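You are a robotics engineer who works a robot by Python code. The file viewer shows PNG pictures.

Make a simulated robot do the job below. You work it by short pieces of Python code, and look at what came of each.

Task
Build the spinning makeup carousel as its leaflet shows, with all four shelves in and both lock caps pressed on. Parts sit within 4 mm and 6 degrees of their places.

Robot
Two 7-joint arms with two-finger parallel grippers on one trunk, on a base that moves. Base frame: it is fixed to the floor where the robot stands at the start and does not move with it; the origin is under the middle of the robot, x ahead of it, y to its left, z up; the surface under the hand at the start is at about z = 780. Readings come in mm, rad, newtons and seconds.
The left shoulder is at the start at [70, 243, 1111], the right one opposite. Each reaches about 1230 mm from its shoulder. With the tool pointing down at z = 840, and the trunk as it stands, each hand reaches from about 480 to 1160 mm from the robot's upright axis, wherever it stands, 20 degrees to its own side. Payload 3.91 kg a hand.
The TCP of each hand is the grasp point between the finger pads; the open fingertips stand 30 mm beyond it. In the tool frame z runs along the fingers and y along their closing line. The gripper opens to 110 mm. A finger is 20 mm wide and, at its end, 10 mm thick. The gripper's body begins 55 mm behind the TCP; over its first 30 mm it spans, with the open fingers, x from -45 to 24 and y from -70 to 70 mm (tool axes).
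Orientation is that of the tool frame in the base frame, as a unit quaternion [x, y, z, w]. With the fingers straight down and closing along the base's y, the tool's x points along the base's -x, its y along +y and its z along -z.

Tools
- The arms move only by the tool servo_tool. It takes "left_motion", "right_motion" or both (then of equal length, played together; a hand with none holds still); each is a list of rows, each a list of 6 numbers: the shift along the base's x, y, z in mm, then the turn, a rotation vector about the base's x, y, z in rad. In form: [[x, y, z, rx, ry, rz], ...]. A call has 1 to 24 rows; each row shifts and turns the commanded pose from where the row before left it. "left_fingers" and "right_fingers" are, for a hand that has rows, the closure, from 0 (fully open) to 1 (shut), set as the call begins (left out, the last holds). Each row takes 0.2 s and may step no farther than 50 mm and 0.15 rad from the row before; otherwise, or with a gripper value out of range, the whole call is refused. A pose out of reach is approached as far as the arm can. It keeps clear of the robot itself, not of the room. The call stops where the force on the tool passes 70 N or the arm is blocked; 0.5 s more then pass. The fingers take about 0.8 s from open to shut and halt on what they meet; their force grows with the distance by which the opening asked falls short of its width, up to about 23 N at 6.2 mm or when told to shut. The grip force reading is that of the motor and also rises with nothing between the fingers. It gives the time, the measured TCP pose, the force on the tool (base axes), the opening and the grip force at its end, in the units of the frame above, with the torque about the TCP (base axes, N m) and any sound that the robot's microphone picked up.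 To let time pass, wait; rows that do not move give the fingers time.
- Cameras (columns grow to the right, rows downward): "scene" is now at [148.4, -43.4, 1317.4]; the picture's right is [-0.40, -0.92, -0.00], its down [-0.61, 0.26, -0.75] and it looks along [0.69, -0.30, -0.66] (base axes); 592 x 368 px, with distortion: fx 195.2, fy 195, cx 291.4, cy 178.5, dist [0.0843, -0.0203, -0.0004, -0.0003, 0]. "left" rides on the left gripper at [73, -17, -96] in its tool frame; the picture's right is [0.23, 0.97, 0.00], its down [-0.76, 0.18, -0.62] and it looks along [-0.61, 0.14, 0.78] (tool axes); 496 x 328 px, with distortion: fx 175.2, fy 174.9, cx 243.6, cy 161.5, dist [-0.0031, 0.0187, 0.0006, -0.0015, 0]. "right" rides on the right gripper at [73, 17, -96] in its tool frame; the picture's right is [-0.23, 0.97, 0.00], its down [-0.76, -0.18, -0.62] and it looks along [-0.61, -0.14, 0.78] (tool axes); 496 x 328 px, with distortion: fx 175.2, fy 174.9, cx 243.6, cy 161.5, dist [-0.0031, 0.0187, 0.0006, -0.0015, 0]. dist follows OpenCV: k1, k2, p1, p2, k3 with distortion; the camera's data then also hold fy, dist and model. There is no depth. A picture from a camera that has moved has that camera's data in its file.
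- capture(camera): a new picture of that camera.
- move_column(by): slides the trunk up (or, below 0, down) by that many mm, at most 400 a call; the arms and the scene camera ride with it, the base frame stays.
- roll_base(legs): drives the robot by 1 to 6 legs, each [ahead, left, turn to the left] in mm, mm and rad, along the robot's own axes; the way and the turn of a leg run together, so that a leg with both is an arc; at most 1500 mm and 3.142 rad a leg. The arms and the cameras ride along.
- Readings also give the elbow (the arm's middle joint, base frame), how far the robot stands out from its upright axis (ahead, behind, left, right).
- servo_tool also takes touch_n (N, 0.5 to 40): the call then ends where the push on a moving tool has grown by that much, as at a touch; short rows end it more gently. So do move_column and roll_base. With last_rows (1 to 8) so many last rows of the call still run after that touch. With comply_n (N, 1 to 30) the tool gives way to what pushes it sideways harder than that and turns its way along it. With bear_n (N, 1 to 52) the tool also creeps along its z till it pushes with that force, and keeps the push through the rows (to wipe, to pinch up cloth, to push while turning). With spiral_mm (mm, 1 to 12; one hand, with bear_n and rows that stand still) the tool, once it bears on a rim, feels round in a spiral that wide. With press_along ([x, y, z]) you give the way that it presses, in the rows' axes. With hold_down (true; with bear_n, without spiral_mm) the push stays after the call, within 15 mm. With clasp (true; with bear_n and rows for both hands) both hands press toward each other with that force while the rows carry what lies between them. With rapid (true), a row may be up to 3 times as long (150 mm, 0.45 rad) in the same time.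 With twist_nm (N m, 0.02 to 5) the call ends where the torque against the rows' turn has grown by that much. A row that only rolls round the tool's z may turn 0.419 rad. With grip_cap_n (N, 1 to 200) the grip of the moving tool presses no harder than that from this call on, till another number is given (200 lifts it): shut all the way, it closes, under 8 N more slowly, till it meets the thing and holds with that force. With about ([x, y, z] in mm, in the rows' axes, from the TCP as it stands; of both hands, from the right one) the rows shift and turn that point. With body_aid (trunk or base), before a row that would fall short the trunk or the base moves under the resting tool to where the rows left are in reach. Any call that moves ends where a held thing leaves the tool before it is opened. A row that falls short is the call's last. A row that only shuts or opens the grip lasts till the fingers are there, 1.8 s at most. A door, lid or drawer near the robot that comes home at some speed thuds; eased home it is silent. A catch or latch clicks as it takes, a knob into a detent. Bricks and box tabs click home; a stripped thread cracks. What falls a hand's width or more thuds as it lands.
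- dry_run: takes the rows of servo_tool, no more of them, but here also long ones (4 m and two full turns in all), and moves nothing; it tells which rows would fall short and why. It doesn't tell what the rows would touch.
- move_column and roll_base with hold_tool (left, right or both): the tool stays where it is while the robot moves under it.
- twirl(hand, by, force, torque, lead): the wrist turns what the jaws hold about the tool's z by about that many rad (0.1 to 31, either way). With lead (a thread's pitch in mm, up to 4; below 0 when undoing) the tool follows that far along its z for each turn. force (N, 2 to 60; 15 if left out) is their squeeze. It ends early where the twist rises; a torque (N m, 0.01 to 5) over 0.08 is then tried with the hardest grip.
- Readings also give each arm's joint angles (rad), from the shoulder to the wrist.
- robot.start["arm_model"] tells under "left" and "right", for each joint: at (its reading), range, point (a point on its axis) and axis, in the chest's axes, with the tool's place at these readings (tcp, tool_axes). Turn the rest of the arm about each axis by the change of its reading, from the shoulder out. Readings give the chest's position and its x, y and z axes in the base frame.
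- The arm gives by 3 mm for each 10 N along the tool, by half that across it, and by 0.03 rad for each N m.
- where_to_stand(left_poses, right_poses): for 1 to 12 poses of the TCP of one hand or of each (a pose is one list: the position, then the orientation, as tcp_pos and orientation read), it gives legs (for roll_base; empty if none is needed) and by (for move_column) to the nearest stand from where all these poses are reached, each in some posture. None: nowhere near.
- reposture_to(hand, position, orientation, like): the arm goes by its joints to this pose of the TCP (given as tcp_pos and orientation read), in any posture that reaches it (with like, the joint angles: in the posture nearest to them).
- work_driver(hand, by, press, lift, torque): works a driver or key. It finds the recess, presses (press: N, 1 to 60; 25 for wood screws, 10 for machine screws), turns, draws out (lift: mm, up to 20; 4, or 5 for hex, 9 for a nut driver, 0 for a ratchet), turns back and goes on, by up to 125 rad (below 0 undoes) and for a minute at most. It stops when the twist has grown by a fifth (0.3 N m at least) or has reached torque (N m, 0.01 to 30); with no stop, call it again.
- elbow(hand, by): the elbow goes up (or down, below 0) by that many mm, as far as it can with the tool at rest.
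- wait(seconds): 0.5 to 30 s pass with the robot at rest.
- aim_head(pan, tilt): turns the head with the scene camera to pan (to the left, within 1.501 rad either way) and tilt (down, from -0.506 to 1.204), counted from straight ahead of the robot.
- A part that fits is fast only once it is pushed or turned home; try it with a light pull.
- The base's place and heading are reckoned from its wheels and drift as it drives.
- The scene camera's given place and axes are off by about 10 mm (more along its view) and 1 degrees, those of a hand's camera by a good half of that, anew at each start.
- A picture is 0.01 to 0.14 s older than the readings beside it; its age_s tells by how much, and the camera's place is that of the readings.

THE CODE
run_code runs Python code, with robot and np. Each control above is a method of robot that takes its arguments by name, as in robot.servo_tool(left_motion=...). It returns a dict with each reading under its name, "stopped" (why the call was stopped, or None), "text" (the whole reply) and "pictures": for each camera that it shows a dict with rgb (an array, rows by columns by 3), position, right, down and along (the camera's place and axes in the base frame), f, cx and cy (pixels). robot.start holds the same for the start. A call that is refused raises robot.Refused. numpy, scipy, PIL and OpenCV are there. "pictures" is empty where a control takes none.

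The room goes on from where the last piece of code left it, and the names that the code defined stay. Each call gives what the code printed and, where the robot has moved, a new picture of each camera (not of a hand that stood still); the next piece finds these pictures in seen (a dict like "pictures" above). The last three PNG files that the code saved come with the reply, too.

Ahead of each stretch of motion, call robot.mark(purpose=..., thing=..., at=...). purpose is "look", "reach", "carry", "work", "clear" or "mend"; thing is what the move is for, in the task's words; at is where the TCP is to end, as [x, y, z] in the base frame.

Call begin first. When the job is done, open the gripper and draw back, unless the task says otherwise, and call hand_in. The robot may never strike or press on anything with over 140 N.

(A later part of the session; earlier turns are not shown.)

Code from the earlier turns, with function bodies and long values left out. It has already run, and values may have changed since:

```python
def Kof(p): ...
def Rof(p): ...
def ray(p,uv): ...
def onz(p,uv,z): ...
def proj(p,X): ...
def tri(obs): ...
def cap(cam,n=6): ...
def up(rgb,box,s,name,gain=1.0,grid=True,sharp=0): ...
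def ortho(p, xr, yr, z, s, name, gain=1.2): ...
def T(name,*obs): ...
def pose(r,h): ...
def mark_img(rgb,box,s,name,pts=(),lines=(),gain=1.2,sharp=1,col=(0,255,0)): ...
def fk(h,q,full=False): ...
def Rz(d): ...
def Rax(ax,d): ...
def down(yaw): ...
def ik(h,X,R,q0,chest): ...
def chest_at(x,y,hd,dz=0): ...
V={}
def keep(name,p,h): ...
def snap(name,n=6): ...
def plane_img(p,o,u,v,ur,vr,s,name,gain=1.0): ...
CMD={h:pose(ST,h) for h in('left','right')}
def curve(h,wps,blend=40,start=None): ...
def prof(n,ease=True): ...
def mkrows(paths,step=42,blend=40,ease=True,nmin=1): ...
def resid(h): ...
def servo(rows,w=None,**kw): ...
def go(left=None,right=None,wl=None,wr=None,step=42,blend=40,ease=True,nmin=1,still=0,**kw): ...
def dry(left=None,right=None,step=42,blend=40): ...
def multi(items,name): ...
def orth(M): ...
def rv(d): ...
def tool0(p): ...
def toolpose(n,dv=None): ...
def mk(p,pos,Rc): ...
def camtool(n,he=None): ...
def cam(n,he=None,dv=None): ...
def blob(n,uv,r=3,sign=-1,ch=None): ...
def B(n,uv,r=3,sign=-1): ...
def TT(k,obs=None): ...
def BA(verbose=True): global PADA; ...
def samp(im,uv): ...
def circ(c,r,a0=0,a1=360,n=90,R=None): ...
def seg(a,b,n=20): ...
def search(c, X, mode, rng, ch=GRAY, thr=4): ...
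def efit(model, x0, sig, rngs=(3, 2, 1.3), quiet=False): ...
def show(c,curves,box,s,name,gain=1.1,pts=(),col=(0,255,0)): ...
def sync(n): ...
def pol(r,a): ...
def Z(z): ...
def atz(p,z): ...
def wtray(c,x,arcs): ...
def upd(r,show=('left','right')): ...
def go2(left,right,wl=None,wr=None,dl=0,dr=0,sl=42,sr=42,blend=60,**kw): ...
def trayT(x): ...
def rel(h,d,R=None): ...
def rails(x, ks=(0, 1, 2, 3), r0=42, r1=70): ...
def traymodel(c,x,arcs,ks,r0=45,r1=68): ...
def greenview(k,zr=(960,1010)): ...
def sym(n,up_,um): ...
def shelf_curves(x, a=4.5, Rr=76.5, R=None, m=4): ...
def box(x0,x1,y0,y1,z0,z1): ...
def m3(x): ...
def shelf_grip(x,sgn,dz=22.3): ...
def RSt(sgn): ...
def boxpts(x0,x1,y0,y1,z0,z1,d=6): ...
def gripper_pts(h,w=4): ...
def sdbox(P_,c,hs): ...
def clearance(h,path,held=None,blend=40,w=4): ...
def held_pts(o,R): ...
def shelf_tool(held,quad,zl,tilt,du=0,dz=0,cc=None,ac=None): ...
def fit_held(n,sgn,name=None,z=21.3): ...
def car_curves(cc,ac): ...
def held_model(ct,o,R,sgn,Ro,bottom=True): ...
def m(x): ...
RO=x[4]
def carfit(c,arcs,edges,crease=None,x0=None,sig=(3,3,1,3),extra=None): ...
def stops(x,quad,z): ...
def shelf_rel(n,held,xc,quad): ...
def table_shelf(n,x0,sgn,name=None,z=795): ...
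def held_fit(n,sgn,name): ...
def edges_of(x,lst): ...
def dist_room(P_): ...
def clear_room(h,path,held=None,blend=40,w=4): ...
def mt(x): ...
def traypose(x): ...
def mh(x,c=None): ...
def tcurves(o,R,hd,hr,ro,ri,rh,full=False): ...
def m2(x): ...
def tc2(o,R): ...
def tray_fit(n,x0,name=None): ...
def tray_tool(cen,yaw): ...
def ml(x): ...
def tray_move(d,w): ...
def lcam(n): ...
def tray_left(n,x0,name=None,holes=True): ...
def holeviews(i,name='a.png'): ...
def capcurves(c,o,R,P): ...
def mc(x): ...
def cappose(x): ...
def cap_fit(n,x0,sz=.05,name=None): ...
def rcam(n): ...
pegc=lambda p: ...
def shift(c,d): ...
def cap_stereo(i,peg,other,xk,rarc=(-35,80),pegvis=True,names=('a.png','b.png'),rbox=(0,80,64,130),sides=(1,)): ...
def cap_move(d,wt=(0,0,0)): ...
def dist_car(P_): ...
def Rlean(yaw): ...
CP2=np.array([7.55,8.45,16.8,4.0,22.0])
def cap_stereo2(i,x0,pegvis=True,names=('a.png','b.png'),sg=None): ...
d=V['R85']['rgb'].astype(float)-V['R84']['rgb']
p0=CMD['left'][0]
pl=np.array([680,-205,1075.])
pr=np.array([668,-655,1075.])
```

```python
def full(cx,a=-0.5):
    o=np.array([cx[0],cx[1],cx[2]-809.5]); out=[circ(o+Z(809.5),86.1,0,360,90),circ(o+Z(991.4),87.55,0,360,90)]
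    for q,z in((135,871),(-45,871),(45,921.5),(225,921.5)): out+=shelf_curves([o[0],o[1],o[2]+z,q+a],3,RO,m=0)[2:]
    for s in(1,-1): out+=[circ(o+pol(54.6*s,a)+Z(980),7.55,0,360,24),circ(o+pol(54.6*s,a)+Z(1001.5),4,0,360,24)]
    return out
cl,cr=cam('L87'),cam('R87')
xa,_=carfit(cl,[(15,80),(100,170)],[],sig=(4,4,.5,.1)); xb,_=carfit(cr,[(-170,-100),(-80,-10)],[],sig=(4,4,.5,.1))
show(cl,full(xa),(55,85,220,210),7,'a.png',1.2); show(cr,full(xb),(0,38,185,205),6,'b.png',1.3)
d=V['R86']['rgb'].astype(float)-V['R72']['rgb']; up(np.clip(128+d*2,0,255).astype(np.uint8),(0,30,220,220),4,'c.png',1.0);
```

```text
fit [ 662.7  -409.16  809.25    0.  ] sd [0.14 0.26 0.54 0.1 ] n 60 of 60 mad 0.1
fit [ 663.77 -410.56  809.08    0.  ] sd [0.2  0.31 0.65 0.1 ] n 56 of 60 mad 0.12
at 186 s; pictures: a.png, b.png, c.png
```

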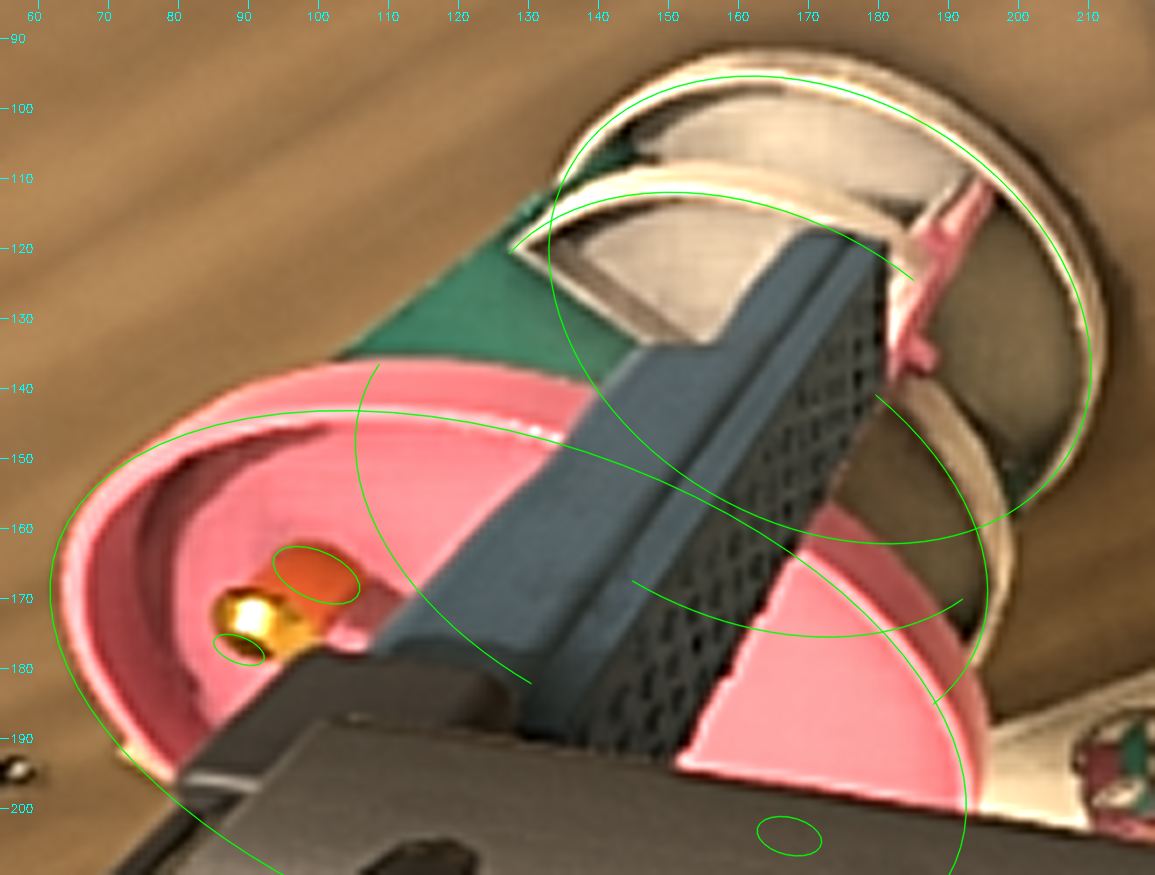

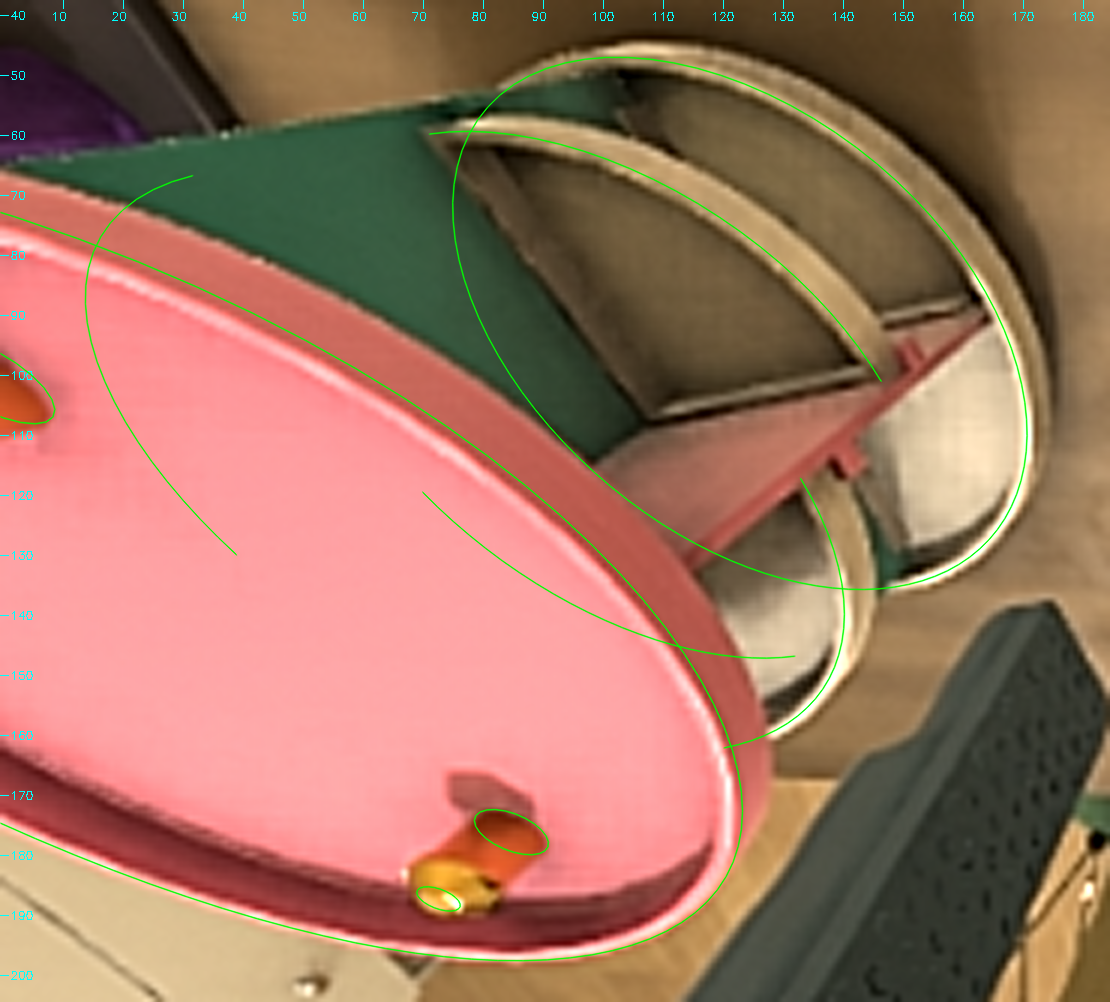

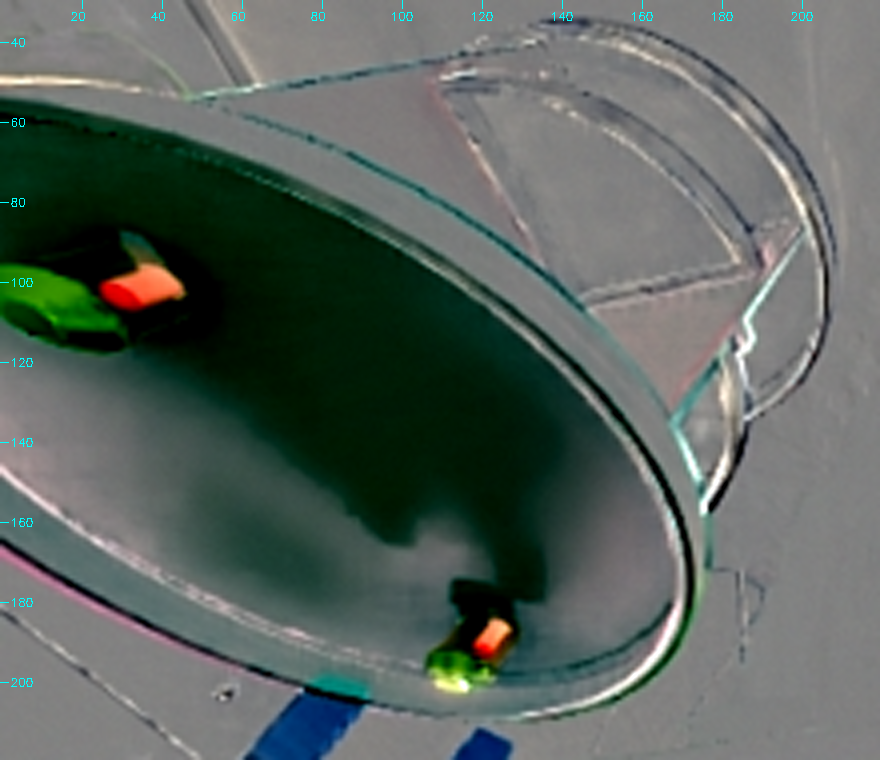

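```python
cl,cr=cam('L86'),rcam('R86')
def mcap(x):
    o=np.array([x[0],x[1],x[2]]); R_=rv([x[3],x[4],0]); c=shift(cl,np.r_[x[5:7],0])
    a=capcurves(c,o,R_,CP2); b=capcurves(cr,o,R_,CP2)
    return [(c,a[k],'e') for k in(0,1,2,3,4,5)]+[(cr,b[k],'e') for k in(0,1,2,3,4,5)]
xx=efit(mcap,[607.3,-406.8,980,0,0,-1.5,.7],[2,2,2,6,6,1,1],rngs=(3,2,1.3))
M=mcap(xx); show(M[0][0],[k[1] for k in M[:6]],(220,100,270,150),12,'a.png',1.3); show(cr,[k[1] for k in M[6:]],(95,170,145,212),12,'b.png',1.3)
multi([('L86',(190,60,370,200),4,1.2),('L87',(75,150,120,190),12,1.1)],'c.png')
```

```text
fit [ 609.02 -408.62  980.31   -1.32    0.42   -0.77    0.65] sd [0.4  0.54 0.42 0.43 0.56 0.57 0.71] n 115 of 124 mad 0.25
at 186 s; pictures: a.png, b.png, c.png
```

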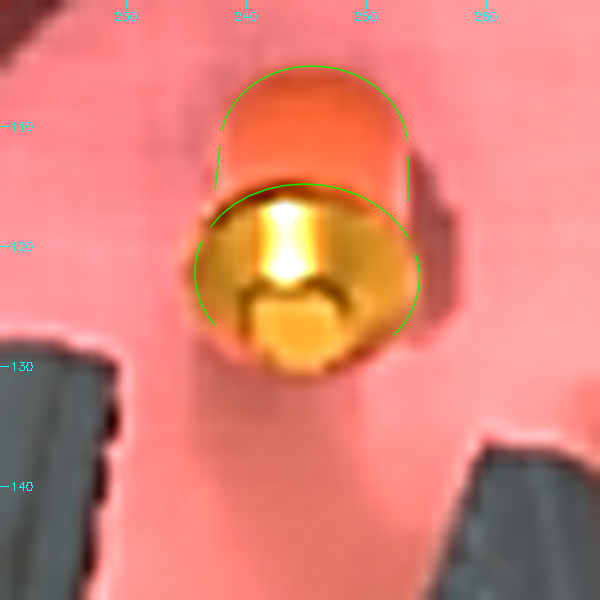

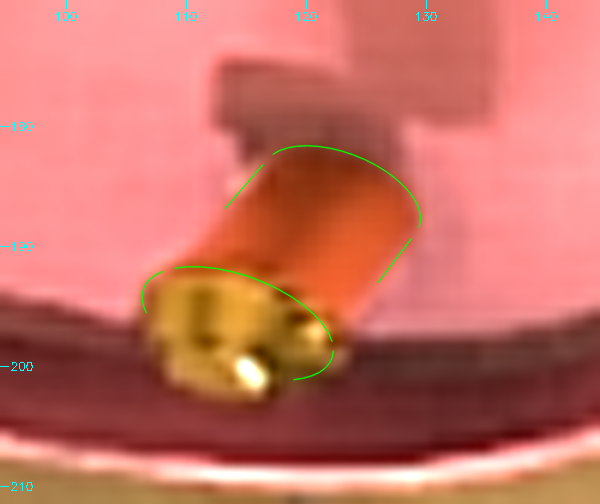

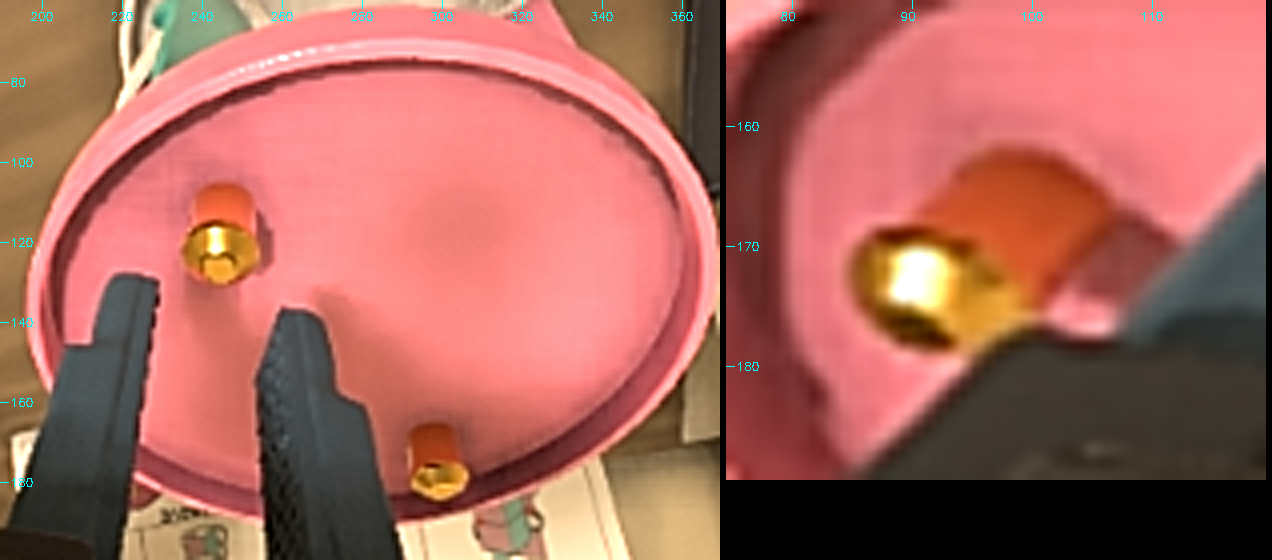

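Request:
hand_in()

```text
Handed in.
```

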